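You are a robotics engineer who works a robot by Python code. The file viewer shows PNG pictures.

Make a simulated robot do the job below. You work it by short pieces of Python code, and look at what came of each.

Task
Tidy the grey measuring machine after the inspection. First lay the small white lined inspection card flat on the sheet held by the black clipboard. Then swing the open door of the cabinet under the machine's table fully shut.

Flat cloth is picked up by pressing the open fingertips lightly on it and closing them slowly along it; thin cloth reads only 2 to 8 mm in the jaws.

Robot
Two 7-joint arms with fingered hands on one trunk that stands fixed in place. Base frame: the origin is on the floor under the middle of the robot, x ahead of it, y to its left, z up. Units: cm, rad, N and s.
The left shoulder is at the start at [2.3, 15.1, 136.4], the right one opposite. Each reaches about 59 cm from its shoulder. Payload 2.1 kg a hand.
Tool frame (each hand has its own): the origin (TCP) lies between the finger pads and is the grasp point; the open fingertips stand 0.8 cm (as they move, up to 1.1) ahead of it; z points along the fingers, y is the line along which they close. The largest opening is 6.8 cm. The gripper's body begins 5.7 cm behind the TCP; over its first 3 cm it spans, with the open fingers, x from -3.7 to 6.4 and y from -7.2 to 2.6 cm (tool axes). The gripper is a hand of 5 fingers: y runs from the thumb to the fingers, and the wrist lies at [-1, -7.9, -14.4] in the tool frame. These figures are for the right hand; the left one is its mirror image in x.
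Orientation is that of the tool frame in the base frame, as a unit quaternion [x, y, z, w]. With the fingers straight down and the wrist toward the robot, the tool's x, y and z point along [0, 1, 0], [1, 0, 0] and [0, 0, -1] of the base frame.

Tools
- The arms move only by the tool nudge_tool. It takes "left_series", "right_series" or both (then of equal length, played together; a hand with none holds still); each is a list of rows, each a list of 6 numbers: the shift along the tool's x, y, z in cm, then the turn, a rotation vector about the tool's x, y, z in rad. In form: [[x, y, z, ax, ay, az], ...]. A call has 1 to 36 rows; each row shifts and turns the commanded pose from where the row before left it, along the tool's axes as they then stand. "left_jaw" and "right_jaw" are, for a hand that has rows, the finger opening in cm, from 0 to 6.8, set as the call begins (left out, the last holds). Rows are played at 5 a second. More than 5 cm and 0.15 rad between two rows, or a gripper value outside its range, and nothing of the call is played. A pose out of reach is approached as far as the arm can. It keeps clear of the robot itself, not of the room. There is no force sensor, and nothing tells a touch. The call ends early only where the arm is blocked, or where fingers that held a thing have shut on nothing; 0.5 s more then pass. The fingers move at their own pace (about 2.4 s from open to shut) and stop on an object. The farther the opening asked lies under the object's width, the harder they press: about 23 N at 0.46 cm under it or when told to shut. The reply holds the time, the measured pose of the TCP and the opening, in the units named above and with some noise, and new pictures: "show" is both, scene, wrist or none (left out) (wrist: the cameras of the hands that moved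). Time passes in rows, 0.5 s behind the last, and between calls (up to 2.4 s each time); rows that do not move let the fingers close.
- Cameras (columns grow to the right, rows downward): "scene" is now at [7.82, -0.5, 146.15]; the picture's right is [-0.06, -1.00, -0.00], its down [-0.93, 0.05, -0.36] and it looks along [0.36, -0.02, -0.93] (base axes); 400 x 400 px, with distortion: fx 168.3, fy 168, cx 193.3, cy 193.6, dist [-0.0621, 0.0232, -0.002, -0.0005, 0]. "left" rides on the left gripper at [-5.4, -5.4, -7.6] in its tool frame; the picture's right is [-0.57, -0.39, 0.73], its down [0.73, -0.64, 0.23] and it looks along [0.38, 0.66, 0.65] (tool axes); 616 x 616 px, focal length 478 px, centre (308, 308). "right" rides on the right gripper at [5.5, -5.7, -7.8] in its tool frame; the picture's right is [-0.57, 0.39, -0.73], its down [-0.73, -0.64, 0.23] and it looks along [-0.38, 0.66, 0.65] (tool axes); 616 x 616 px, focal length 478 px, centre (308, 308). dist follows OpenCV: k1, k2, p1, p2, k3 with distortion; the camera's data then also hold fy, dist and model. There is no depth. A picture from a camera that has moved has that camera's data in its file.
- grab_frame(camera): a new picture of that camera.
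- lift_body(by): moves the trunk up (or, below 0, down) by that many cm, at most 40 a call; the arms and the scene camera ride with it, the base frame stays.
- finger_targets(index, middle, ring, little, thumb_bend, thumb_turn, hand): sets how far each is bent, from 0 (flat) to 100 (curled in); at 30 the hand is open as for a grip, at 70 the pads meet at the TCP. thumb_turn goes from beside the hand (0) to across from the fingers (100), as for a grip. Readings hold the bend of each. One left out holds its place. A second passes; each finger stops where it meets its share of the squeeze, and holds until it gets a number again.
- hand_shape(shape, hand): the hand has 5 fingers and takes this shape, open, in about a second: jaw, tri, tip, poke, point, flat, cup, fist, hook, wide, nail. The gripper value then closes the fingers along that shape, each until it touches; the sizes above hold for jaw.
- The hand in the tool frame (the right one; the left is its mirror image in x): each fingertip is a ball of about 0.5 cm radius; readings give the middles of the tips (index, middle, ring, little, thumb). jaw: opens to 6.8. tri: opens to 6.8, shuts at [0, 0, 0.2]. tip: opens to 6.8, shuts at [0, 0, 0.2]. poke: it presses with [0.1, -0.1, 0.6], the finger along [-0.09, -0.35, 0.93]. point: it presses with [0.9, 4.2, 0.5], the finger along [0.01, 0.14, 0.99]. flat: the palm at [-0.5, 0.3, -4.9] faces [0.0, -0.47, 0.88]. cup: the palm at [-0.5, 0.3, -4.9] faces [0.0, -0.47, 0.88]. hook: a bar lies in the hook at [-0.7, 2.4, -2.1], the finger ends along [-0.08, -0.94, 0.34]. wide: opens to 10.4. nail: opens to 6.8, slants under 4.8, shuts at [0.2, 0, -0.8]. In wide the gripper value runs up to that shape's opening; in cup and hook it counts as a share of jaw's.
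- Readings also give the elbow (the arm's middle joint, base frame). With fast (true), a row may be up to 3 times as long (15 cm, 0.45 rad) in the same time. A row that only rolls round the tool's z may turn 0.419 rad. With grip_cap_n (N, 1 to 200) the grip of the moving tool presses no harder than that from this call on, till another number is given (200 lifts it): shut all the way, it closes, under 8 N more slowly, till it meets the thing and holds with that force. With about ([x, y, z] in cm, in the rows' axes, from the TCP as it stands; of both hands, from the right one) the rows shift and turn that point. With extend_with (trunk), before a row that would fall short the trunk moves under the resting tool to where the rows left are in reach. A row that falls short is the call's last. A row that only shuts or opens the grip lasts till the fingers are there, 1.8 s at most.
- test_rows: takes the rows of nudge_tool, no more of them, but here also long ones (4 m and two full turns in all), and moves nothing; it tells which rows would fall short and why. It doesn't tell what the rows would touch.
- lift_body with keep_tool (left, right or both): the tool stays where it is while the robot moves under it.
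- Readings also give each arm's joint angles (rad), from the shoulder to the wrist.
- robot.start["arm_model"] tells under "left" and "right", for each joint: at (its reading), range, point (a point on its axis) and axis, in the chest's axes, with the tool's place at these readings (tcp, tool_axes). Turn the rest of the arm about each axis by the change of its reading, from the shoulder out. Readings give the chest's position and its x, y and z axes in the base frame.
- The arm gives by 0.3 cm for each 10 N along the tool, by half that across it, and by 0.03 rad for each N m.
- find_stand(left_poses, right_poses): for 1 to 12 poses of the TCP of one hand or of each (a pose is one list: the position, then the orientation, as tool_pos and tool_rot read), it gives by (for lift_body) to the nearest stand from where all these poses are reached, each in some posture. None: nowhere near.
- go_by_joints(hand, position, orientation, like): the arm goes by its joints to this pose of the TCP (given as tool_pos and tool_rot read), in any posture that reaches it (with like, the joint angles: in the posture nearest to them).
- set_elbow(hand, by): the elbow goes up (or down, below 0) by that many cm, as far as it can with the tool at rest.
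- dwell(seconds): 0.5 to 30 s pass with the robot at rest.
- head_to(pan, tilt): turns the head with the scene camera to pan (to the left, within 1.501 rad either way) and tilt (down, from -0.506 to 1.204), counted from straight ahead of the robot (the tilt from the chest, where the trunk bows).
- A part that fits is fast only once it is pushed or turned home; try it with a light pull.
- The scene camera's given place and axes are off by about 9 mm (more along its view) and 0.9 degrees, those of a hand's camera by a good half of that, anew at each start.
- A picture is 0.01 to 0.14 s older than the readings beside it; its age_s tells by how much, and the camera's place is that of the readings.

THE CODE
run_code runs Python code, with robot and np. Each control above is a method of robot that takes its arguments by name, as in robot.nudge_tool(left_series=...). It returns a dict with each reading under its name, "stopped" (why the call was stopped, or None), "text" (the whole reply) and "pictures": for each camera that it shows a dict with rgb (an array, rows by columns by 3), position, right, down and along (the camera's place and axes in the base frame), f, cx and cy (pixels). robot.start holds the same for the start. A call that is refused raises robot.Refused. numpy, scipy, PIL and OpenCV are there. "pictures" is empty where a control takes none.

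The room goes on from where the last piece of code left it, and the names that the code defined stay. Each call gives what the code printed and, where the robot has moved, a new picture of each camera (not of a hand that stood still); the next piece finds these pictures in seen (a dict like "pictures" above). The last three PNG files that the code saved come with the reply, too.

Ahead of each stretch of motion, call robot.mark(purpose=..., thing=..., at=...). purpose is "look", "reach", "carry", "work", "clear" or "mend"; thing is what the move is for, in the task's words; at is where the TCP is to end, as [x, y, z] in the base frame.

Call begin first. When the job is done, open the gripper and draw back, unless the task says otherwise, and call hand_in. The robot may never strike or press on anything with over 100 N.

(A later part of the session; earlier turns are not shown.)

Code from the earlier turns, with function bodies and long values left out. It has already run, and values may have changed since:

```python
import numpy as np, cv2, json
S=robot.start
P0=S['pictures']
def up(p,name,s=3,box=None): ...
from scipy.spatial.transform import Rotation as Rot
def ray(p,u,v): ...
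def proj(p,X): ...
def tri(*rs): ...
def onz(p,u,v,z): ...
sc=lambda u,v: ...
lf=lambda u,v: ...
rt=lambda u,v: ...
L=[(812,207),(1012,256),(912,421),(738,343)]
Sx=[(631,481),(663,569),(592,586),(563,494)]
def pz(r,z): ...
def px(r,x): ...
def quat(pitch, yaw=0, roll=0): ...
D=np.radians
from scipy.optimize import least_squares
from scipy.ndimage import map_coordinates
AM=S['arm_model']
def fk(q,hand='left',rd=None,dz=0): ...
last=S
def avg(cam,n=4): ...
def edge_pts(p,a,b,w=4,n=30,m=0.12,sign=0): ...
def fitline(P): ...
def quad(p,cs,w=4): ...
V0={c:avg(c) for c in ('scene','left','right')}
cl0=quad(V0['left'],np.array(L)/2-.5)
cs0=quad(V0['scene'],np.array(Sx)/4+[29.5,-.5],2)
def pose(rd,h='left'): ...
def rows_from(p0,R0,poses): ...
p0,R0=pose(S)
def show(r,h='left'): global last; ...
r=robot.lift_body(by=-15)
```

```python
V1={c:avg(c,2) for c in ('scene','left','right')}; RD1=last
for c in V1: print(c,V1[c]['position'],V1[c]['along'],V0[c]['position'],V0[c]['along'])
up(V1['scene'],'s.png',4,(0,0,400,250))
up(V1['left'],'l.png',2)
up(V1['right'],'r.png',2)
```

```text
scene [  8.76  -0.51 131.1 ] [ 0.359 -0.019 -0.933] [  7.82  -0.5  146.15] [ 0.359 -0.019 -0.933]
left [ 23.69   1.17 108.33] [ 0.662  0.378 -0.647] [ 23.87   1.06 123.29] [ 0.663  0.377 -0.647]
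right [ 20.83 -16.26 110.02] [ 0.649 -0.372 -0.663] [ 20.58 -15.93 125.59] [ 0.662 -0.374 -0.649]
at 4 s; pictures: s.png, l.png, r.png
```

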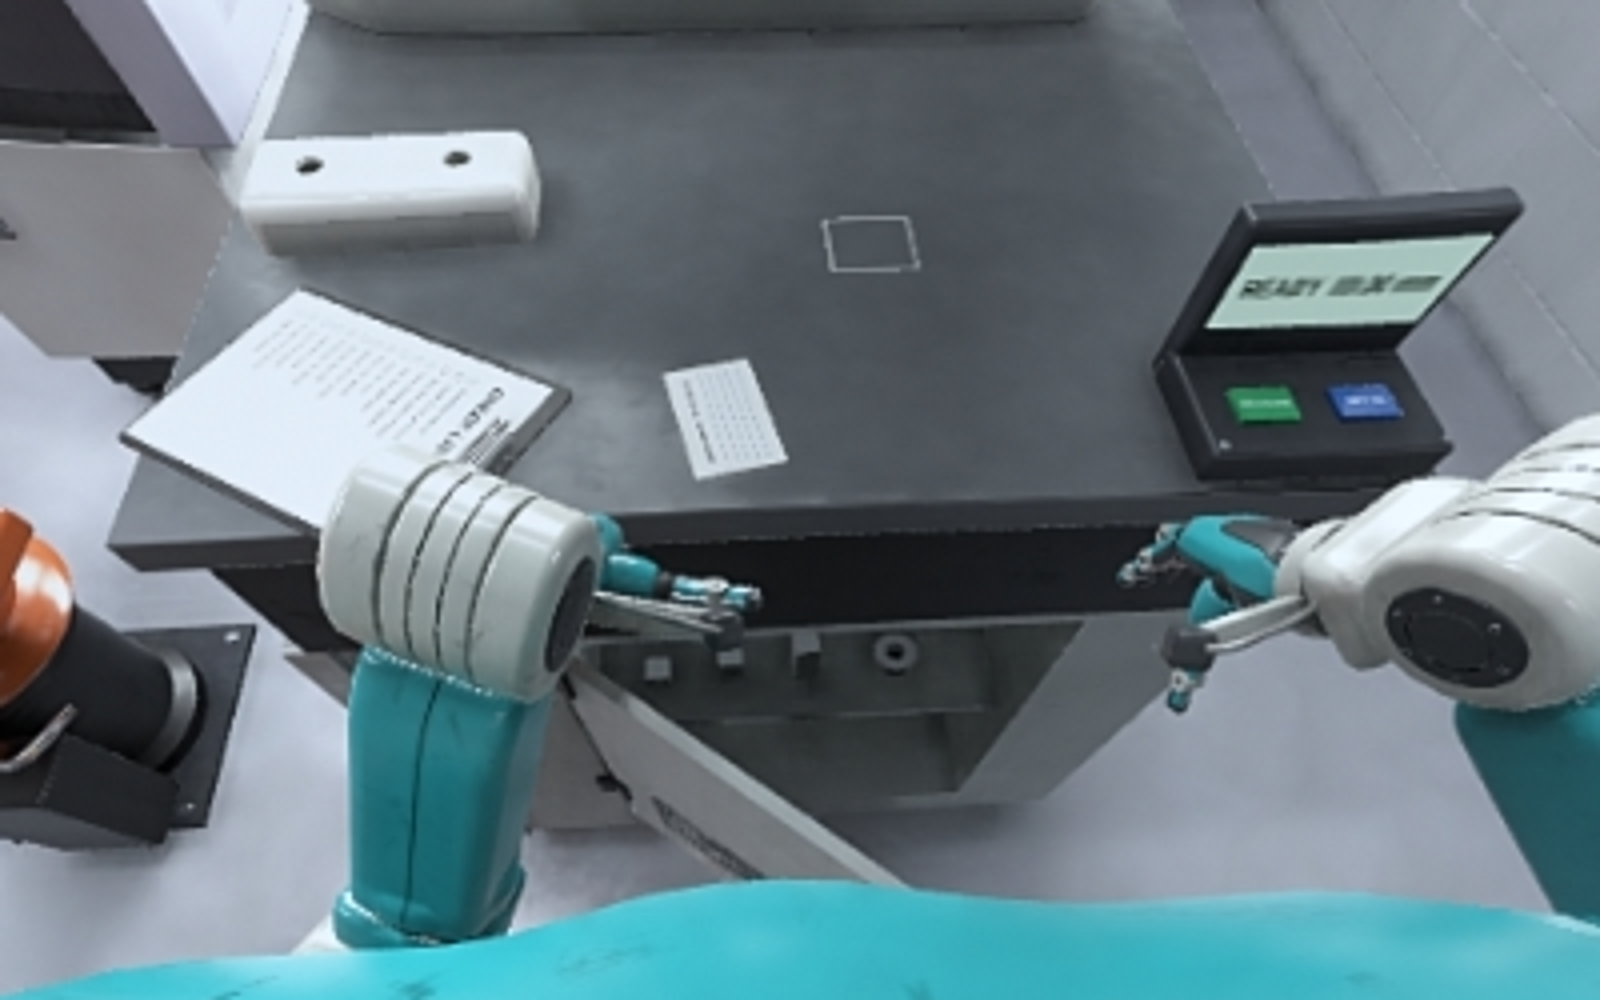

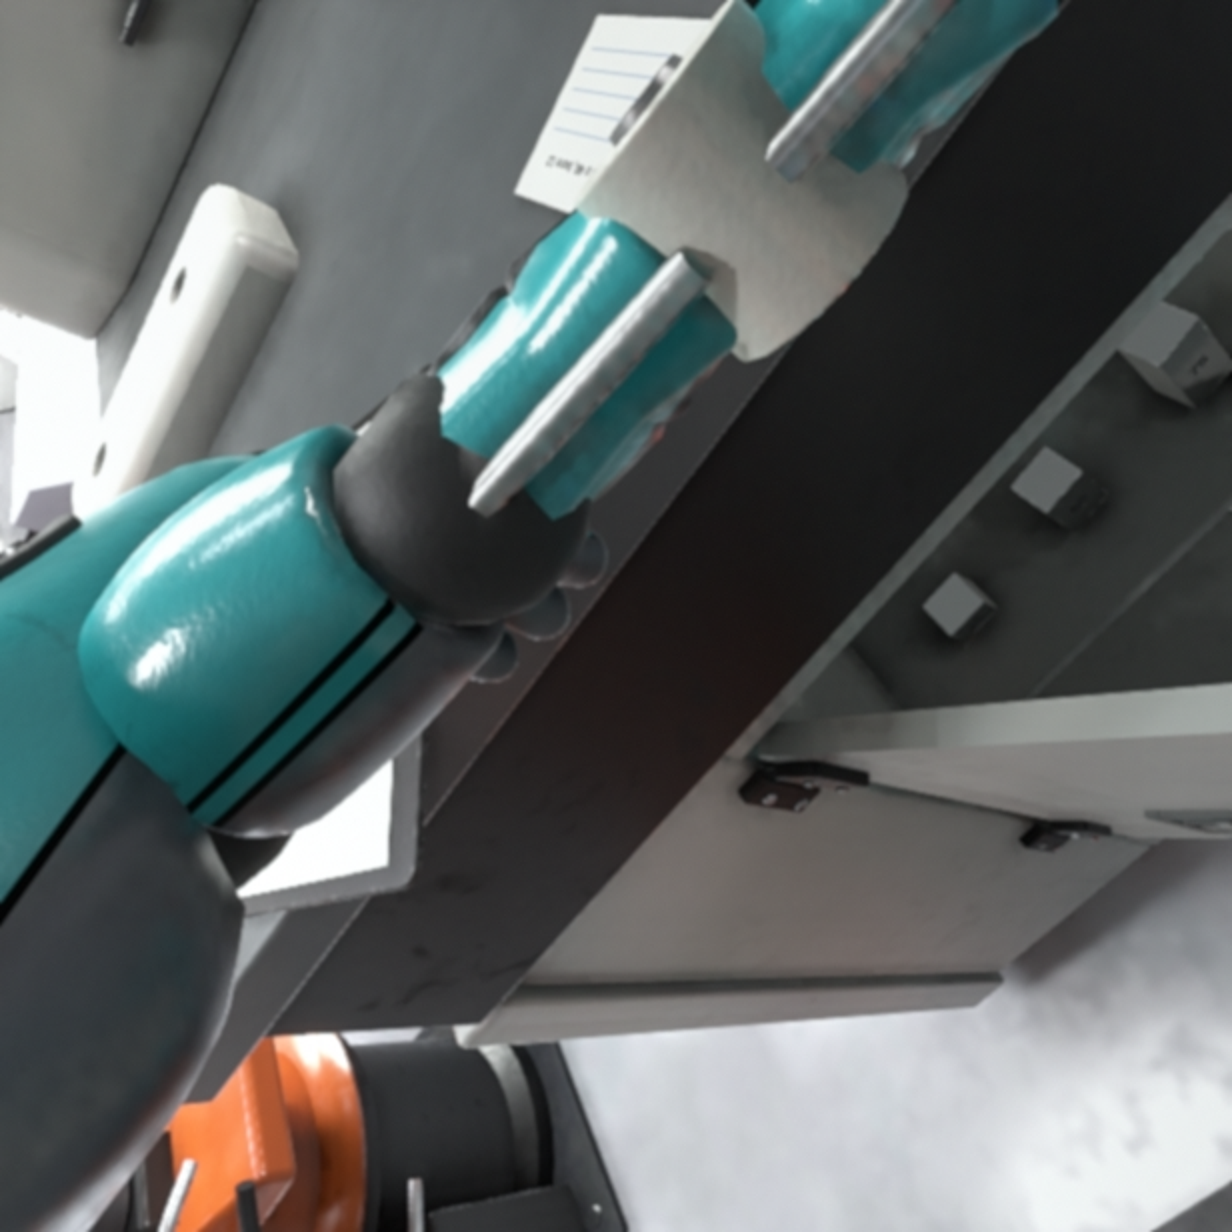

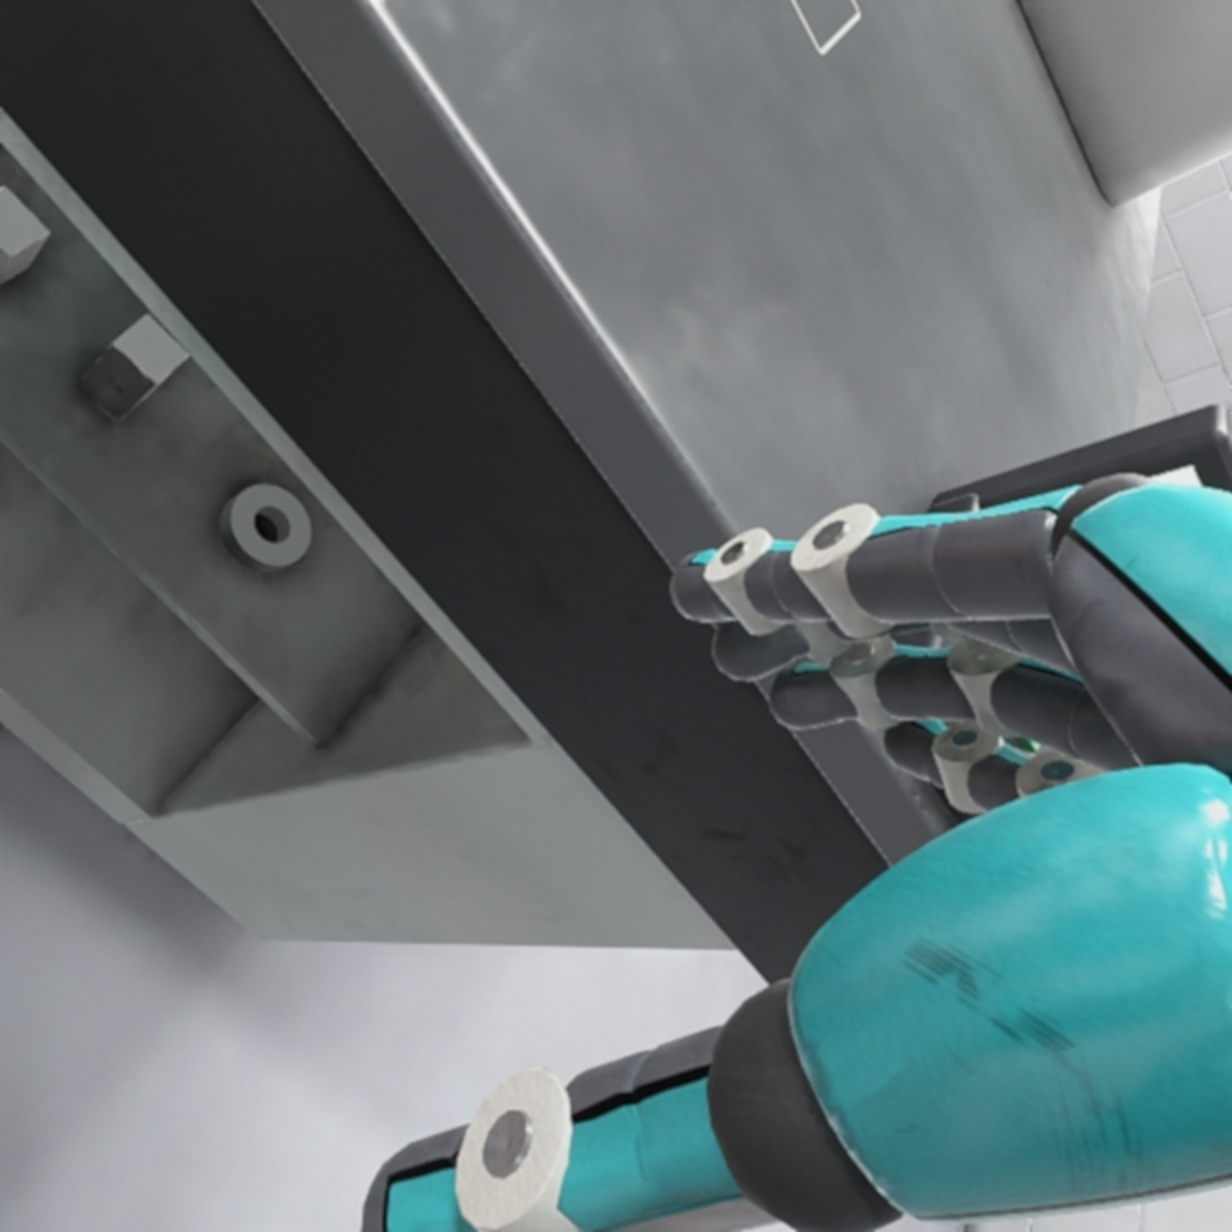

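```python
views={'s0':('scene',V0['scene']),'l0':('left',V0['left']),'r0':('right',V0['right']),'s1':('scene',V1['scene']),'l1':('left',V1['left']),'r1':('right',V1['right'])}
h2=lambda u,v:np.array([u/2-.5,v/2-.5]); s0=lambda u,v:np.array([u/4+29.5,v/4-.5]); s1=lambda u,v:np.array([u/4-.5,v/4-.5])
cs1=quad(V1['scene'],[s1(749,358),s1(788,461),s1(697,479),s1(664,373)],2)
obs=[]
for i in range(4): obs+=[('c%d'%i,'l0',cl0[i]),('c%d'%i,'s0',cs0[i]),('c%d'%i,'s1',cs1[i])]
obs+=[('c1','r0',h2(142,116)),('c0','l1',h2(597,14)),('c3','l1',h2(514,193))]
for i,(r_,a,b) in enumerate([((517,90),(700,400),(833,270)),((575,55),(695,349),(824,219)),((646,171),(764,348),(908,216)),((598,213),(773,398),(919,269))]):
    obs+=[('q%d'%i,'r0',h2(*r_)),('q%d'%i,'s0',s0(*a)),('q%d'%i,'s1',s1(*b))]
obs+=[('q2','r1',h2(859,15)),('q3','r1',h2(823,52))]
obs+=[('hole','l0',h2(379,377)),('hole','l1',h2(179,285)),('hole','s0',s0(392,309)),('hole','s1',s1(457,158)),
 ('hole2','l1',h2(100,460)),('hole2','s0',s0(273,317)),('hole2','s1',s1(309,164)),
 ('ring','r1',h2(271,525)),('ring','s1',s1(896,652)),('ring','s0',s0(758,694)),
 ('oc','r0',h2(78,841)),('oc','r1',h2(156,816)),('oc','s0',s0(812,815)),('oc','s1',s1(958,792)),
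 ('shelf','r0',h2(217,782)),('shelf','r1',h2(320,748)),
 ('br','r0',h2(180,952)),('br','r1',h2(262,939)),
 ('bl','l0',h2(1060,977)),('bl','l1',h2(1001,975)),
 ('hs','l0',h2(908,828)),('hs','l1',h2(769,800)),
 ('hs2','l0',h2(1116,861)),('hs2','l1',h2(1043,842)),
 ('bolt','l0',h2(667,1195)),('bolt','l1',h2(597,1208)),('bolt','s0',s0(156,667)),('bolt','s1',s1(232,636)),
 ('blk1','l1',h2(955,604)),('blk1','s1',s1(657,667)),
 ('blk2c','l1',h2(1052,447)),
 ('sh0','l0',h2(663,890)),('sh0','l1',h2(387,866)),
 ('sh1','l0',h2(643,494)),('sh1','s1',s1(555,389)),
 ('sh3','s0',s0(135,548)),('sh3','s1',s1(126,434)),
 ('sh2','s0',s0(266,419)),('sh2','s1',s1(298,291)),
 ('grn','r0',h2(723,738)),('grn','s1',s1(1264,402)),('blu','r0',h2(802,838)),('blu','s1',s1(1368,399)),('led','r0',h2(644,736)),('led','s1',s1(1225,444))]
obs=[o for o in obs if o[0]!='blk2c']
known=[]
for h,v,pp in (('left','l0',[(578,556),(540,610),(490,655)]),('right','r0',[(704,588),(745,650),(798,699)])):
    p,R=pose(S,h)
    for i,q in enumerate(pp): known.append((R.apply(S[h+'_fingertips'][i])+p,v,h2(*q),6))
CAM=['scene','left','right']
def corr(p,e):
    M=np.stack([p['right'],p['down'],p['along']],1);q=dict(p)
    q['position']=p['position']+M@e[:3];M=M@Rot.from_rotvec(e[3:]).as_matrix()
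    q['right'],q['down'],q['along']=M.T;return q
def BA(obs,known,flat,fix={}):
    names=sorted({o[0] for o in obs});vn=list(views)
    X0=[]
    for n in names:
        rs=[ray(views[v][1],*q) for m,v,q in obs if m==n]
        X0.append(pz(rs[0],90) if n in flat else tri(*rs)[0])
    nv=len(vn)
    def un(x): return x[:18].reshape(3,6),x[18:18+6*nv].reshape(nv,6),x[18+6*nv],dict(zip(names,x[19+6*nv:].reshape(-1,3)))
    def f(x):
        E,Ev,zt,X=un(x)
        cs={v:corr(views[v][1],E[CAM.index(views[v][0])]+Ev[i]) for i,v in enumerate(vn)}
        r=[(E/np.array([[.5,.5,.8,.01,.01,.01],[.3,.3,.45,.006,.006,.006],[.3,.3,.45,.006,.006,.006]])).ravel(),(Ev/np.array([.05]*3+[.002]*3)).ravel()]
        for v in vn:
            oo=[o for o in obs if o[1]==v]
            if oo: r.append((proj(cs[v],np.array([X[o[0]] for o in oo]))-np.array([o[2] for o in oo])).ravel()/(.5 if v[0]=='s' else .8))
        for Xk,v,q,s in known: r.append((proj(cs[v],Xk)[0]-q)/s)
        r.append(np.array([(X[n][2]-zt-dz)/s for n,(dz,s) in flat.items() if n in X]))
        r.append(np.array([(X[n][2]-z)/s for n,(z,s) in fix.items()]))
        return np.concatenate(r)
    sol=least_squares(f,np.r_[np.zeros(18+6*nv),90,np.ravel(X0)],loss='soft_l1',x_scale='jac')
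    E,Ev,zt,X=un(sol.x);cov=np.linalg.pinv(sol.jac.T@sol.jac)
    print('cost',sol.cost,len(sol.fun),'zt',zt,'+-',cov[18+6*nv,18+6*nv]**.5);print(E)
    return E,Ev,zt,X
flat={**{'c%d'%i:(.05,.02) for i in range(4)},**{'q%d'%i:(0,.03) for i in range(4)},**{'sh%d'%i:(.4,.15) for i in range(4)}}
E,Ev,zt,X=BA(obs,known,flat)
for n in X: print(n,X[n])
```

```text
cost 183.04272490354646 224 zt 89.70737058501354 +- 0.3900046222397707
[[ 0.144  0.049 -0.362  0.005  0.005  0.002]
 [-0.166  0.416 -0.667  0.003  0.001 -0.004]
 [-0.395 -0.112  0.821 -0.    -0.006  0.002]]
bl [48.528 41.126 12.236]
blk1 [77.07  17.948 18.248]
blu [ 53.106 -51.554  93.829]
bolt [52.923 90.936 28.262]
br [ 48.551 -55.473  10.346]
c0 [65.357 -1.64  89.758]
c1 [52.615 -4.32  89.758]
c2 [51.058  3.184 89.757]
c3 [63.696  5.911 89.757]
grn [ 54.179 -44.027  92.75 ]
hole [89.649 25.222 94.308]
hole2 [89.522 39.596 94.277]
hs [48.436 23.749 66.324]
hs2 [47.265 22.246 36.315]
led [ 49.634 -39.096  92.826]
oc [ 51.137 -39.08    8.715]
q0 [ 77.708 -10.602  89.707]
q1 [ 86.225 -10.594  89.706]
q2 [ 86.093 -19.155  89.704]
q3 [ 77.745 -19.149  89.71 ]
ring [ 63.474 -22.874  41.181]
sh0 [43.923 26.114 90.083]
sh1 [62.058 15.148 90.106]
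sh2 [77.49  40.953 90.12 ]
sh3 [59.404 52.01  90.126]
shelf [ 54.486 -38.453  38.396]
at 4 s; pictures: none, as the robot has not moved
```

```python
obs=[o for o in obs if o[0] not in('blk1',) and not (o[0]=='bolt' and o[1][0]=='s')]
E,Ev,zt,X=BA(obs,known,flat)
def cv(v): return corr(views[v][1],E[CAM.index(views[v][0])]+Ev[list(views).index(v)])
for n in X: print(n,X[n],[ (v,np.round(proj(cv(v),X[n])[0]-q,1).tolist()) for m,v,q in obs if m==n])
print([np.round(proj(cv(v),Xk)[0]-q,1).tolist() for Xk,v,q,s in known])
print('edge',[onz(cv('l0'),*h2(*q),zt) for q in [(1232,165),(1000,420),(700,755)]],[onz(cv('r1'),*h2(*q),zt) for q in [(372,0),(560,278),(715,505)]],[onz(cv('r0'),*h2(*q),zt) for q in [(0,95),(560,745)]])
up(V0['left'],'l.png',8,(450,100,616,260))
```

```text
cost 16.879654807497595 216 zt 89.74171957549866 +- 0.36879740691160956
[[-0.244  0.385 -0.141  0.01   0.01   0.002]
 [-0.172  0.305 -1.041 -0.003  0.001 -0.003]
 [-0.463 -0.089  0.734 -0.    -0.004  0.   ]]
bl [48.975 43.324  7.336] [('l0', [0.0, 0.0]), ('l1', [-0.0, -0.0])]
blu [ 53.208 -51.71   93.802] [('r0', [-0.0, 0.2]), ('s1', [-0.2, -0.2])]
bolt [ 59.534 115.872   3.833] [('l0', [-0.0, -0.1]), ('l1', [0.0, 0.1])]
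br [ 48.436 -55.48   11.025] [('r0', [0.0, 0.0]), ('r1', [0.0, -0.0])]
c0 [65.144 -1.621 89.792] [('l0', [-0.1, -0.2]), ('s0', [-0.2, 0.1]), ('s1', [-0.2, -0.0]), ('l1', [0.2, 0.0])]
c1 [52.452 -4.33  89.792] [('l0', [0.1, 0.0]), ('s0', [-0.0, 0.1]), ('s1', [-0.1, -0.0]), ('r0', [0.1, -0.0])]
c2 [50.858  3.198 89.792] [('l0', [-0.0, -0.2]), ('s0', [-0.1, 0.2]), ('s1', [-0.1, 0.1])]
c3 [63.488  5.936 89.791] [('l0', [0.1, -0.1]), ('s0', [0.0, -0.1]), ('s1', [0.0, 0.1]), ('l1', [-0.2, 0.1])]
grn [ 54.351 -44.208  92.634] [('r0', [0.1, -0.3]), ('s1', [0.2, 0.4])]
hole [89.59  25.403 94.224] [('l0', [-0.0, 0.3]), ('l1', [-0.0, 0.1]), ('s0', [0.2, -0.2]), ('s1', [0.2, -0.1])]
hole2 [88.863 39.458 94.347] [('l1', [-0.0, -0.1]), ('s0', [-0.0, -0.0]), ('s1', [-0.1, 0.1])]
hs [48.345 24.125 65.786] [('l0', [-0.0, 0.1]), ('l1', [0.0, -0.1])]
hs2 [47.479 23.093 33.783] [('l0', [0.1, -0.4]), ('l1', [-0.1, 0.4])]
led [ 49.913 -39.362  92.537] [('r0', [0.1, -0.3]), ('s1', [0.2, 0.3])]
oc [ 50.675 -38.918  10.574] [('r0', [0.3, 0.0]), ('r1', [-0.8, -0.1]), ('s0', [1.5, -0.5]), ('s1', [-0.1, -0.0])]
q0 [ 77.633 -10.574  89.742] [('r0', [-0.3, 0.0]), ('s0', [0.3, -0.3]), ('s1', [-0.1, -0.1])]
q1 [ 86.171 -10.563  89.741] [('r0', [0.1, -0.1]), ('s0', [-0.0, 0.4]), ('s1', [0.1, -0.2])]
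q2 [ 86.109 -19.129  89.74 ] [('r0', [0.1, 0.1]), ('s0', [-0.1, 0.3]), ('s1', [-0.3, 0.2]), ('r1', [0.6, -0.1])]
q3 [ 77.729 -19.123  89.745] [('r0', [-0.1, 0.6]), ('s0', [-0.1, -0.5]), ('s1', [-0.0, -0.5]), ('r1', [-0.6, -0.0])]
ring [ 63.343 -22.98   41.478] [('r1', [0.2, -0.1]), ('s1', [-0.3, 0.1]), ('s0', [0.3, 0.2])]
sh0 [43.719 26.264 90.119] [('l0', [0.1, 0.2]), ('l1', [-0.1, -0.2])]
sh1 [61.856 15.213 90.138] [('l0', [0.0, 0.1]), ('s1', [0.1, -0.1])]
sh2 [77.092 40.717 90.15 ] [('s0', [-0.5, 0.1]), ('s1', [0.4, -0.1])]
sh3 [58.999 51.589 90.149] [('s0', [-0.0, -0.1]), ('s1', [0.0, 0.1])]
shelf [ 54.366 -38.511  38.74 ] [('r0', [-0.0, -0.1]), ('r1', [0.0, 0.0])]
[[-0.2, 3.1], [0.6, -0.1], [-2.9, 1.3], [0.7, 2.4], [-4.1, -1.6], [0.5, -0.3]]
edge [array([ 47.391, -10.379,  89.742]), array([47.536,  0.951, 89.742]), array([47.585, 20.935, 89.742])] [array([47.584, -9.265, 89.742]), array([ 47.449, -18.483,  89.742]), array([ 47.385, -27.884,  89.742])] [array([47.679, -1.955, 89.742]), array([ 47.589, -37.01 ,  89.742])]
at 4 s; pictures: l.png
```

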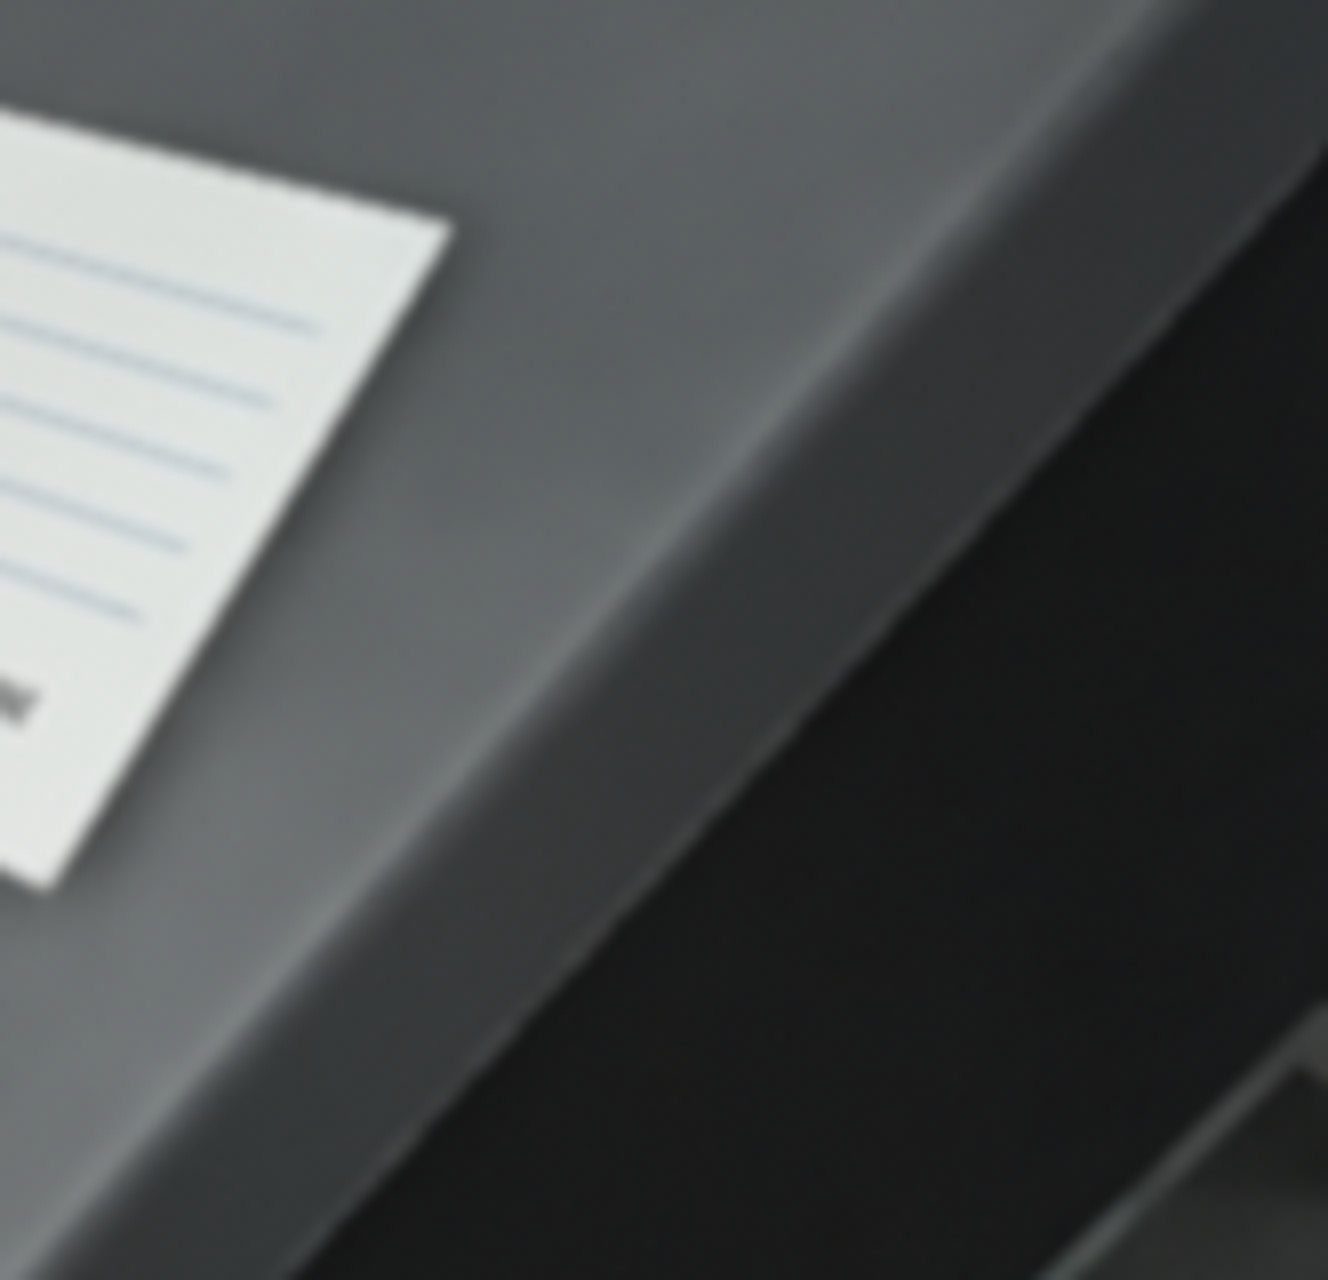

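```python
from scipy.interpolate import CubicSpline, PchipInterpolator
from scipy.spatial.transform import RotationSpline
def ease(n):
    t=np.arange(1,n+1)/n; return .75*(3*t**2-2*t**3)+.25*t
def path(p0,R0,way,n,knots=None):
    Ps=np.array([p0]+[np.array(w[0],float) for w in way]);Rs=Rot.concatenate([R0]+[w[1] for w in way])
    if knots is None:
        d=[max(np.linalg.norm(Ps[i+1]-Ps[i]),25*(Rs[i].inv()*Rs[i+1]).magnitude(),1e-3) for i in range(len(way))]
        knots=np.r_[0,np.cumsum(d)]/sum(d)
    s=np.clip(ease(n),0,1)
    P=PchipInterpolator(knots,Ps)(s)
    rv=PchipInterpolator(knots,(R0.inv()*Rs).as_rotvec())(s)
    return [(P[i],R0*Rot.from_rotvec(rv[i])) for i in range(n)]
cmd=pose(last)
def plan(way,n,knots=None,test=True):
    ps=path(*cmd,way,n,knots);rows=rows_from(*cmd,ps);a=np.array(rows)
    print('max step',np.linalg.norm(a[:,:3],axis=1).max().round(2),np.linalg.norm(a[:,3:],axis=1).max().round(3))
    if test: print(robot.test_rows(left_series=rows)['text'])
    return ps
def play(ps,**kw):
    global cmd
    r=robot.nudge_tool(left_series=rows_from(*cmd,ps),**kw);cmd=ps[-1];show(r);err(r);return r
def err(r):
    p,R=pose(r);print('  err',p-cmd[0],(R*cmd[1].inv()).as_rotvec())
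Rd=quat(D(62),D(-12))
ps=plan([([47.5,1.8,96.5],Rd)],8)
```

```text
max step 3.29 0.09
every row is in reach
left fingertips at the last pose, as now bent (base frame): [[50.9, 0.6, 98.1], [51.2, 1.6, 98.0], [51.3, 2.7, 98.3], [50.8, 4.0, 99.4], [40.9, -4.2, 100.2]]
at 4 s; pictures: scene
```

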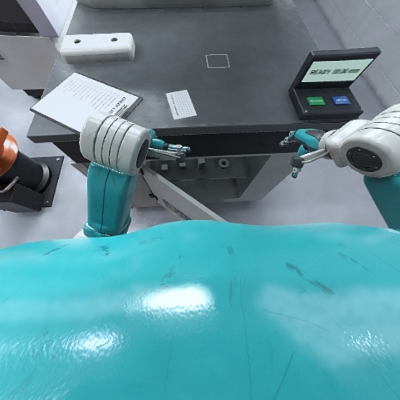

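```python
r=play(ps)
r=robot.lift_body(by=-22,keep_tool='left');show(r);err(r);print(r['right_tool_pos'],r['right_elbow'])
```

```text
t 6.5 stopped None
  left_tool_pos [47.49, 1.54, 96.14]
  left_tool_rot [0.754, 0.611, 0.152, 0.189]
  left_gripper_width 9.71
  left_bend [30.0, 30.0, 30.0, 30.0, 3.0, 3.0]
  left_fingertips [[-0.4, 3.77, 0.22], [0.68, 3.96, 0.36], [1.82, 3.97, 0.01], [2.88, 3.67, -1.18], [-7.1, -2.89, -5.84]]
  left_joint angles [0.642, 0.145, -0.693, 1.333, -0.119, -0.712, 0.658]
  left_elbow [16.8, 16.58, 104.49]
  chest position [1.28, -0.13, 121.5]
  chest axes [[0.9988, 0.0001, -0.0484], [0.0, 1.0, 0.0014], [0.0484, -0.0014, 0.9988]]
  trunk travel left (down, up) [-45.3, 45.0]
  tips base [[50.76, 0.44, 97.72], [51.22, 1.45, 97.68], [51.3, 2.59, 98.0], [50.71, 3.8, 98.9], [40.83, -4.3, 99.95]]
  err [-0.01 -0.26 -0.36] [-0.002 -0.001  0.   ]
t 10.2 stopped None
  left_tool_pos [47.63, 1.74, 96.47]
  left_tool_rot [0.754, 0.61, 0.152, 0.19]
  left_gripper_width 9.71
  left_bend [30.0, 30.0, 30.0, 30.0, 3.0, 3.0]
  left_fingertips [[-0.4, 3.77, 0.22], [0.68, 3.96, 0.36], [1.82, 3.97, 0.01], [2.88, 3.67, -1.18], [-7.1, -2.89, -5.84]]
  left_joint angles [1.213, 0.124, -0.555, 1.752, 0.234, -1.527, 0.483]
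  left_elbow [25.22, 16.66, 90.46]
  chest position [3.77, -0.11, 99.46]
  chest axes [[0.9887, 0.0002, -0.1499], [0.0, 1.0, 0.0013], [0.1499, -0.0013, 0.9887]]
  trunk travel left (down, up) [-23.3, 67.0]
  tips base [[50.9, 0.64, 98.06], [51.35, 1.64, 98.02], [51.44, 2.79, 98.33], [50.85, 4.0, 99.24], [40.96, -4.08, 100.27]]
  err [ 0.13 -0.06 -0.03] [-0.003 -0.002 -0.002]
[26.51, -21.51, 77.73] [4.02, -33.03, 86.65]
at 10 s; pictures: scene, right, left
```

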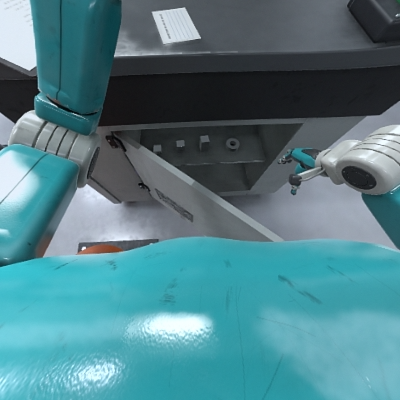

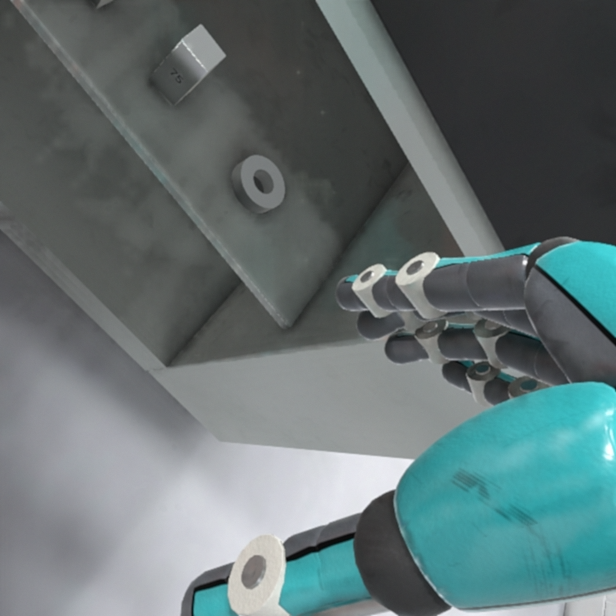

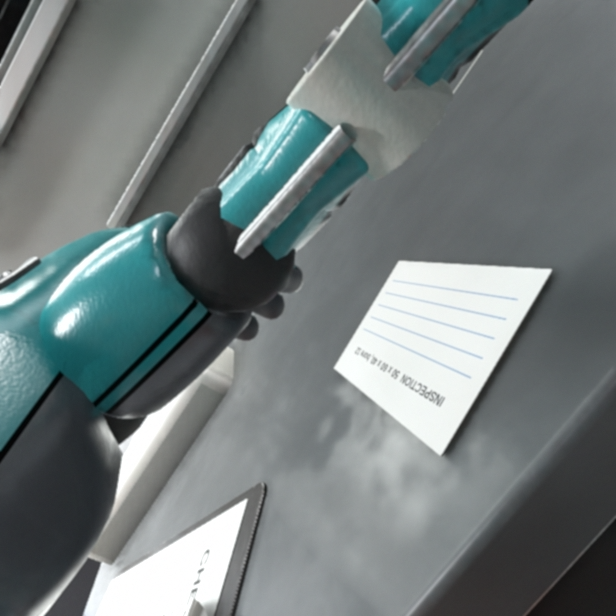

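```python
V2={c:avg(c,3) for c in ('scene','left','right')}; RD2=last
views.update({'s2':('scene',V2['scene']),'l2':('left',V2['left']),'r2':('right',V2['right'])})
cl2=quad(V2['left'],[(398,260),(552,268),(442,455),(334,368)],4)
cs2=quad(V2['scene'],[(184.5,7.5),(201,38),(163,43.5),(152,11.5)],2)
print(cl2,cs2)
for i in range(4): obs+=[('c%d'%i,'l2',cl2[i]),('c%d'%i,'s2',cs2[i])]
obs+=[('sh1','l2',np.array([246.5,498.5])),('ring','r2',np.array([262.5,181.5])),('ring','s2',np.array([232.5,143.5])),('shelf','r2',np.array([287,330.]))]
E,Ev,zt,X=BA(obs,known,flat)
for n in X:
  if n[0] in 'csr': print(n,X[n],[ (v,np.round(proj(cv(v),X[n])[0]-q,1).tolist()) for m,v,q in obs if m==n])
C=np.array([X['c%d'%i] for i in range(4)]);print([np.linalg.norm(C[i]-C[(i+1)%4]) for i in range(4)])
print('edge',[onz(cv('l2'),*q,zt) for q in [(615,370),(520,480),(408,615)]])
print('door0',[onz(cv('s0'),*s0(*q),68) for q in [(520,738),(690,856)]],'door2',[onz(cv('s2'),*q,68) for q in [(130,140),(280,240)]])
up(V2['scene'],'s.png',4,(0,0,400,260));up(V2['left'],'l.png',4,(316,230,616,616))
```

```text
[[398.355 260.075]
 [552.701 268.622]
 [440.552 456.016]
 [332.977 367.662]] [[184.41    6.986]
 [200.819  38.141]
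 [162.821  43.352]
 [151.121  11.418]]
cost 23.321993732264605 258 zt 90.26650809442836 +- 0.17101789785258995
[[-0.134  0.569 -0.221  0.011  0.013  0.   ]
 [-0.18   0.362 -1.534 -0.002  0.004 -0.003]
 [-0.515 -0.106  0.432 -0.002 -0.    -0.001]]
c0 [64.452 -1.814 90.318] [('l0', [-0.3, -0.0]), ('s0', [-0.3, 0.1]), ('s1', [-0.2, -0.1]), ('l1', [0.0, -0.2]), ('l2', [0.3, 0.2]), ('s2', [0.0, -0.0])]
c1 [51.879 -4.524 90.318] [('l0', [-0.1, 0.0]), ('s0', [-0.1, 0.1]), ('s1', [-0.1, -0.1]), ('r0', [0.1, 0.3]), ('l2', [0.1, 0.1]), ('s2', [-0.1, -0.0])]
c2 [50.261  2.926 90.316] [('l0', [0.1, -0.4]), ('s0', [-0.2, 0.2]), ('s1', [-0.0, 0.1]), ('l2', [-0.3, 0.0]), ('s2', [0.2, 0.3])]
c3 [62.78   5.667 90.316] [('l0', [0.1, -0.1]), ('s0', [-0.0, -0.1]), ('s1', [0.0, 0.1]), ('l1', [-0.3, -0.2]), ('l2', [0.3, 0.4]), ('s2', [-0.0, -0.2])]
ring [ 62.034 -22.985  43.74 ] [('r1', [-0.1, -0.6]), ('s1', [-0.0, 0.1]), ('s0', [0.4, 0.2]), ('r2', [0.0, 0.3]), ('s2', [-0.0, -0.2])]
sh0 [43.146 25.794 90.626] [('l0', [0.2, 0.1]), ('l1', [-0.2, -0.1])]
sh1 [60.999 14.904 90.651] [('l0', [0.3, 1.1]), ('s1', [-0.2, 0.1]), ('l2', [-0.1, -0.5])]
sh2 [76.031 39.99  90.672] [('s0', [-0.5, 0.1]), ('s1', [0.3, -0.1])]
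sh3 [58.096 50.649 90.664] [('s0', [0.1, -0.0]), ('s1', [-0.1, 0.0])]
shelf [ 53.307 -38.28   41.028] [('r0', [-0.1, 0.4]), ('r1', [0.4, 0.6]), ('r2', [-0.2, -1.0])]
[np.float64(12.861094098249563), np.float64(7.623029389019704), np.float64(12.815311803941965), np.float64(7.666085757856548)]
edge [array([47.128, -2.575, 90.267]), array([47.128,  1.323, 90.267]), array([47.004,  6.589, 90.267])]
door0 [array([44.504, 13.758, 68.   ]), array([27.771, -6.705, 68.   ])] door2 [array([46.112, 16.234, 68.   ]), array([ 14.323, -21.963,  68.   ])]
at 10 s; pictures: s.png, l.png
```

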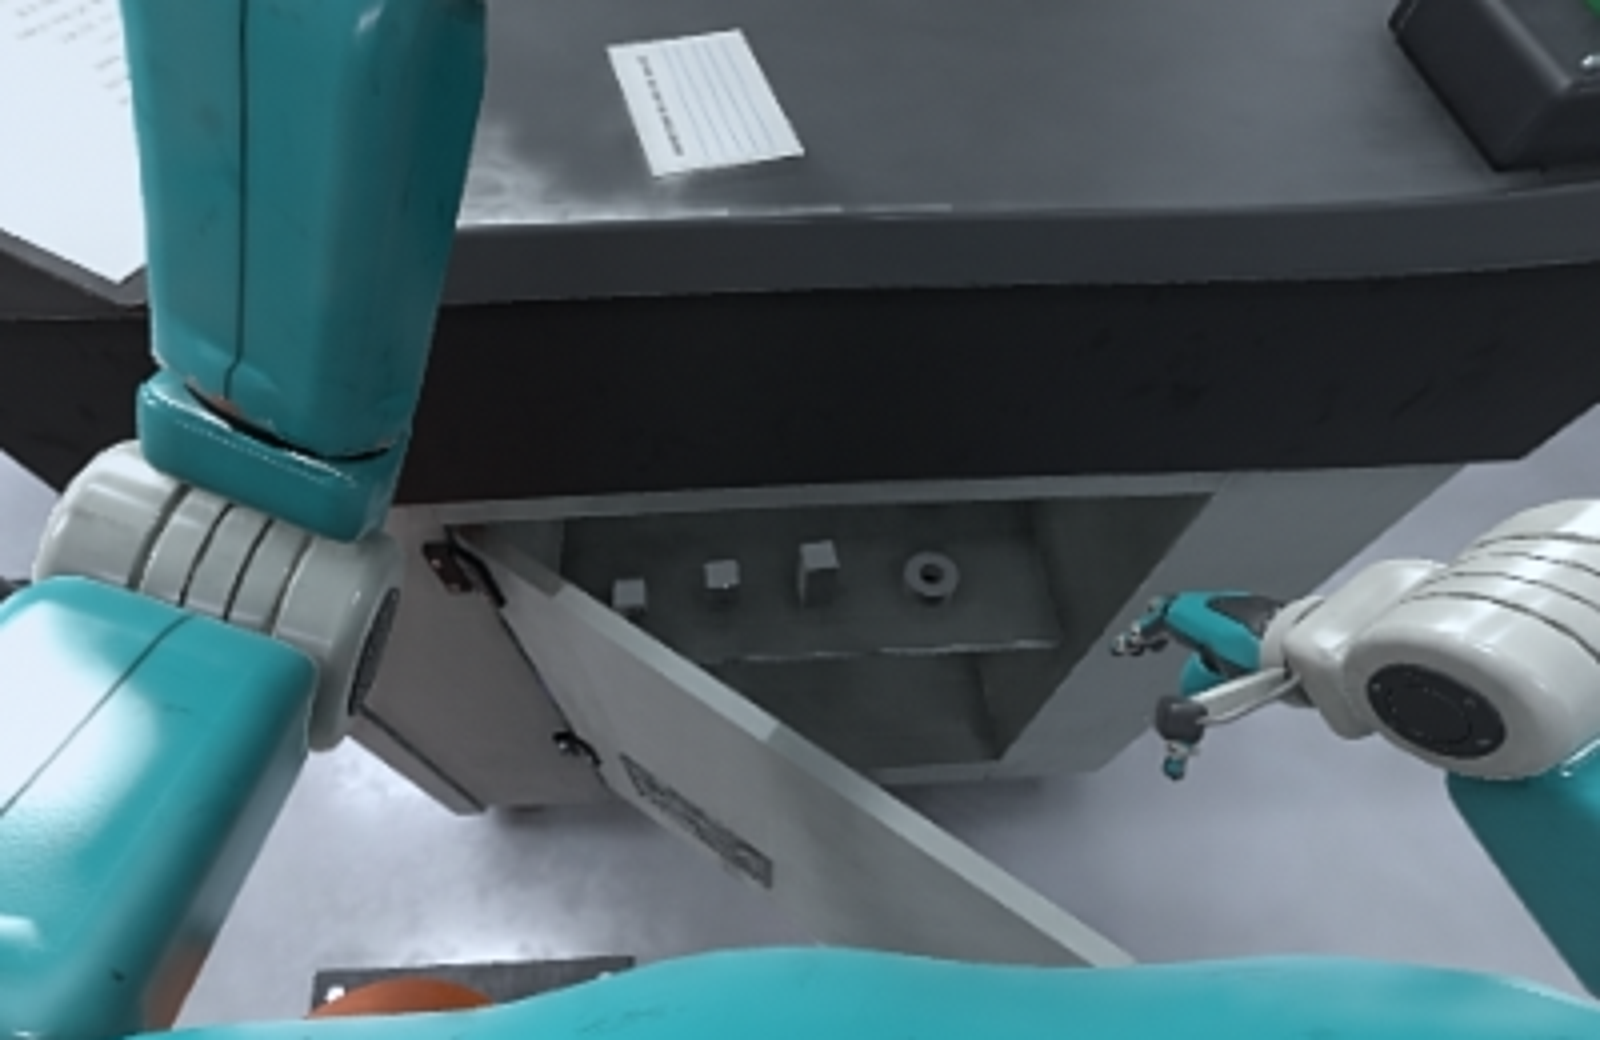

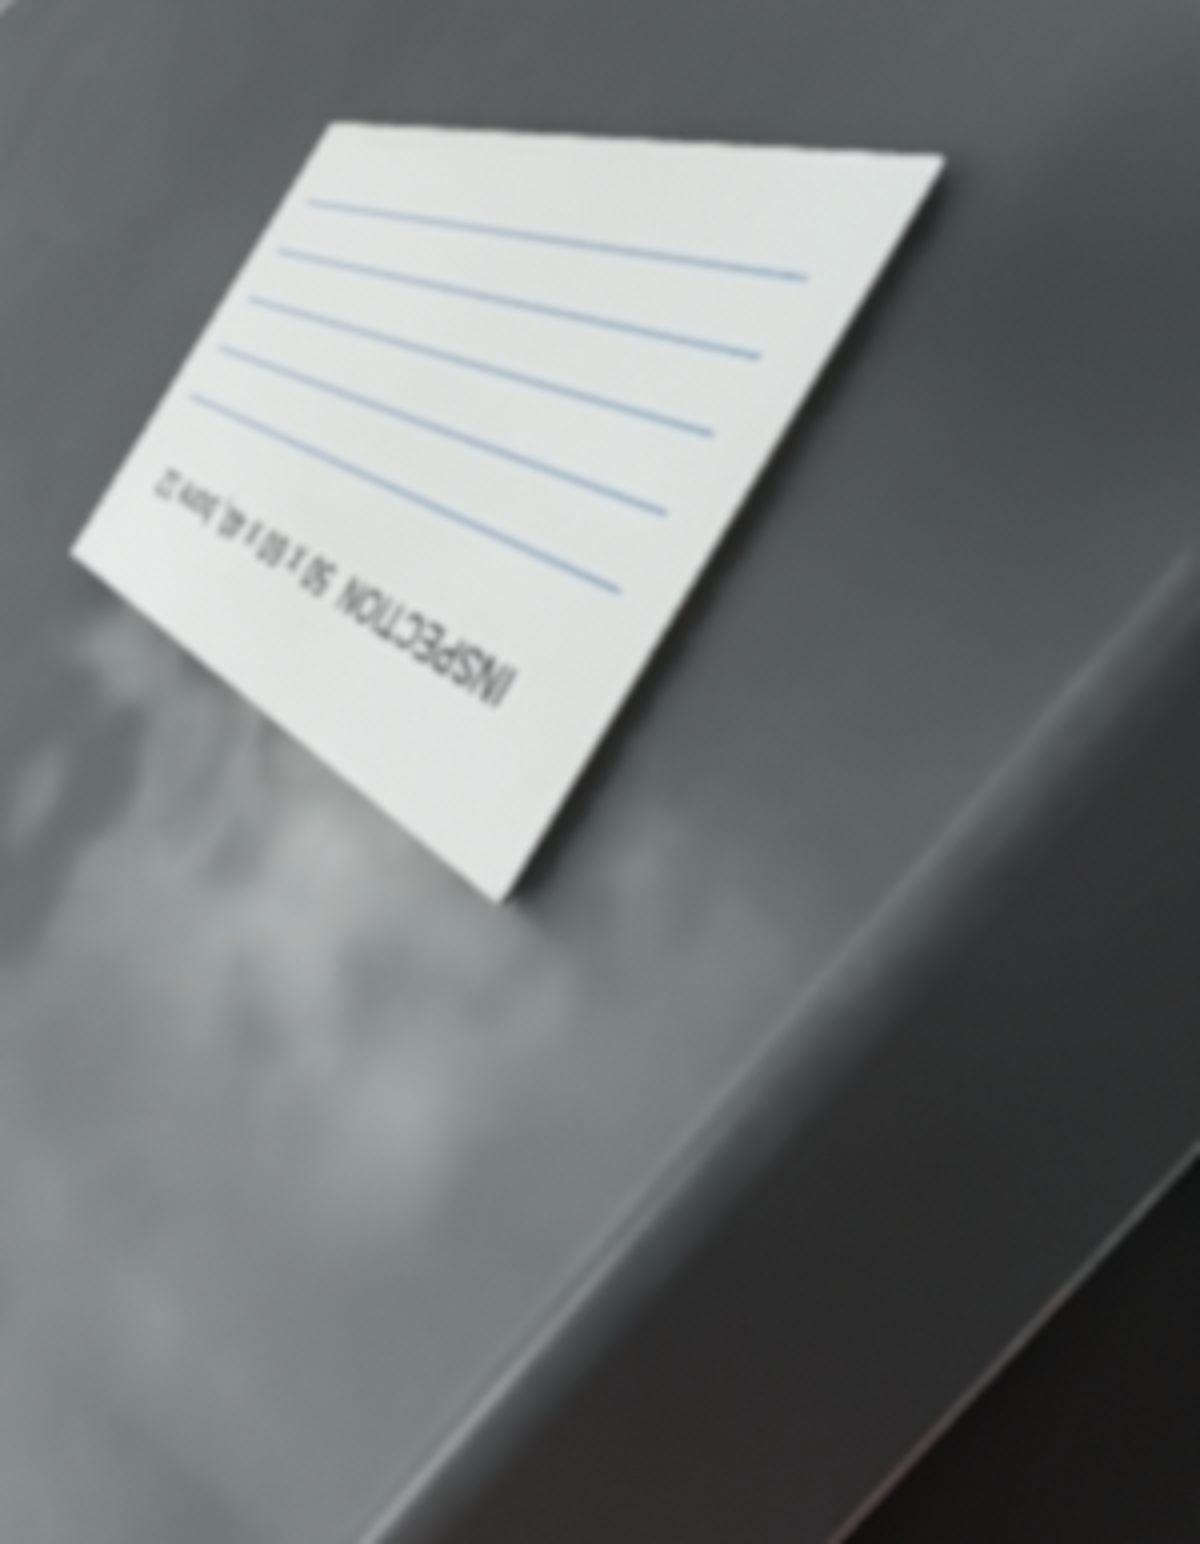

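```python
robot.mark(purpose='look',thing='inspection card and clipboard',at=[47.6,1.7,96.5])
r=robot.head_to(pan=0.2,tilt=0.6);show(r)
cmd=pose(r)
tipm=np.array([0.14,3.865,0.29])
press=np.array([56.2,0.33,90.35])
tp=press-Rd.apply(tipm);print(tp)
robot.mark(purpose='reach',thing='inspection card',at=tp.round(1).tolist())
ps=plan([(tp+[-0.3,0,1.8],Rd),(tp,Rd)],8,knots=[0,.72,1])
r=play(ps)
```

```text
t 11.7 stopped None
  left_tool_pos [47.67, 1.6, 96.4]
  left_tool_rot [0.754, 0.611, 0.152, 0.189]
  left_gripper_width 9.71
  left_bend [30.0, 30.0, 30.0, 30.0, 3.0, 3.0]
  left_fingertips [[-0.4, 3.77, 0.22], [0.68, 3.96, 0.36], [1.82, 3.97, 0.01], [2.88, 3.67, -1.18], [-7.1, -2.89, -5.84]]
  left_joint angles [1.211, 0.124, -0.557, 1.751, 0.232, -1.525, 0.483]
  left_elbow [25.22, 16.66, 90.46]
  chest position [3.78, -0.11, 99.46]
  chest axes [[0.9887, 0.0002, -0.1499], [0.0, 1.0, 0.0013], [0.1499, -0.0012, 0.9887]]
  trunk travel left (down, up) [-23.3, 67.0]
  tips base [[50.94, 0.5, 97.98], [51.4, 1.51, 97.94], [51.48, 2.65, 98.26], [50.89, 3.86, 99.16], [41.01, -4.24, 100.21]]
[52.7    0.931 88.792]
max step 1.76 0.001
every row is in reach
left fingertips at the last pose, as now bent (base frame): [[55.9, -0.1, 90.4], [56.3, 1.0, 90.3], [56.4, 2.1, 90.6], [55.8, 3.3, 91.6], [46.0, -4.8, 92.5]]
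t 13.7 stopped None
  left_tool_pos [52.68, 0.76, 88.88]
  left_tool_rot [0.754, 0.609, 0.153, 0.192]
  left_gripper_width 9.78
  left_bend [29.0, 29.0, 30.0, 30.0, 3.0, 3.0]
  left_fingertips [[-0.4, 4.03, 0.11], [0.68, 4.1, 0.12], [1.82, 3.97, 0.01], [2.88, 3.67, -1.18], [-7.1, -2.89, -5.84]]
  left_joint angles [1.196, 0.187, -0.785, 1.412, 0.23, -1.087, 0.627]
  left_elbow [25.15, 17.37, 90.02]
  chest position [3.72, -0.19, 99.55]
  chest axes [[0.9889, 0.0002, -0.1487], [0.0, 1.0, 0.0012], [0.1487, -0.0012, 0.9889]]
  trunk travel left (down, up) [-23.3, 67.0]
  tips base [[56.11, -0.38, 90.7], [56.4, 0.66, 90.72], [56.48, 1.81, 90.76], [55.9, 3.02, 91.66], [45.98, -5.04, 92.66]]
  err [-0.02  -0.171  0.088] [-0.005 -0.007 -0.003]
at 14 s; pictures: scene, left
```

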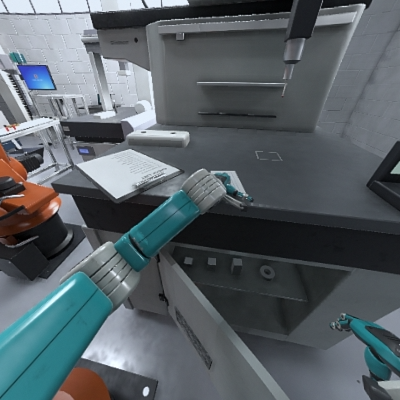

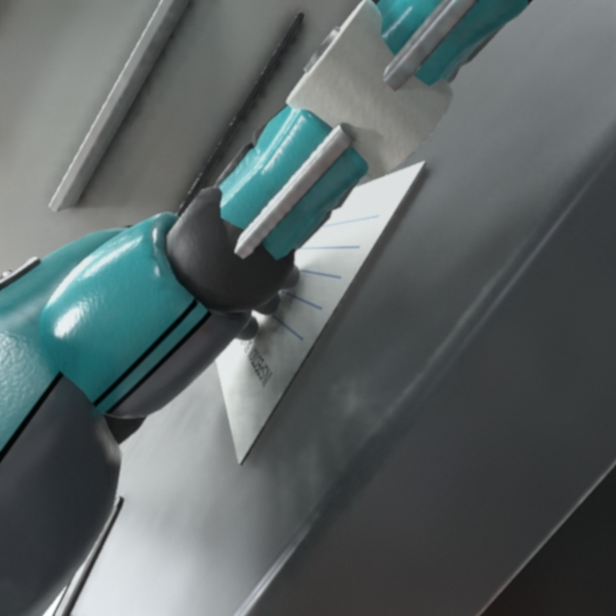

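```python
V3={c:avg(c,3) for c in ('scene','left')}; RD3=last
tp2=tp+[-7.3,0,-0.08]
robot.mark(purpose='work',thing='inspection card',at=tp2.round(1).tolist())
ps=plan([(tp2,Rd)],10)
r=play(ps)
```

```text
max step 0.99 0.0
every row is in reach
left fingertips at the last pose, as now bent (base frame): [[48.8, -0.1, 90.5], [49.0, 1.0, 90.4], [49.1, 2.1, 90.5], [48.5, 3.3, 91.6], [38.7, -4.8, 92.4]]
t 16.2 stopped None
  left_tool_pos [45.33, 1.04, 88.79]
  left_tool_rot [0.753, 0.61, 0.152, 0.193]
  left_gripper_width 9.81
  left_bend [28.0, 28.0, 30.0, 30.0, 3.0, 3.0]
  left_fingertips [[-0.4, 4.03, 0.11], [0.79, 4.04, 0.21], [1.82, 3.97, 0.01], [2.88, 3.67, -1.18], [-7.1, -2.89, -5.84]]
  left_joint angles [1.023, 0.297, -0.785, 1.92, 0.15, -1.388, 0.73]
  left_elbow [22.8, 19.87, 86.74]
  chest position [3.75, -0.19, 99.54]
  chest axes [[0.9888, 0.0002, -0.149], [0.0, 1.0, 0.0012], [0.149, -0.0012, 0.9888]]
  trunk travel left (down, up) [-23.3, 67.0]
  tips base [[48.77, -0.09, 90.62], [49.07, 1.06, 90.52], [49.13, 2.1, 90.66], [48.54, 3.32, 91.56], [38.64, -4.77, 92.59]]
  err [-0.07   0.109  0.078] [-0.008 -0.006 -0.001]
at 16 s; pictures: scene, left
```

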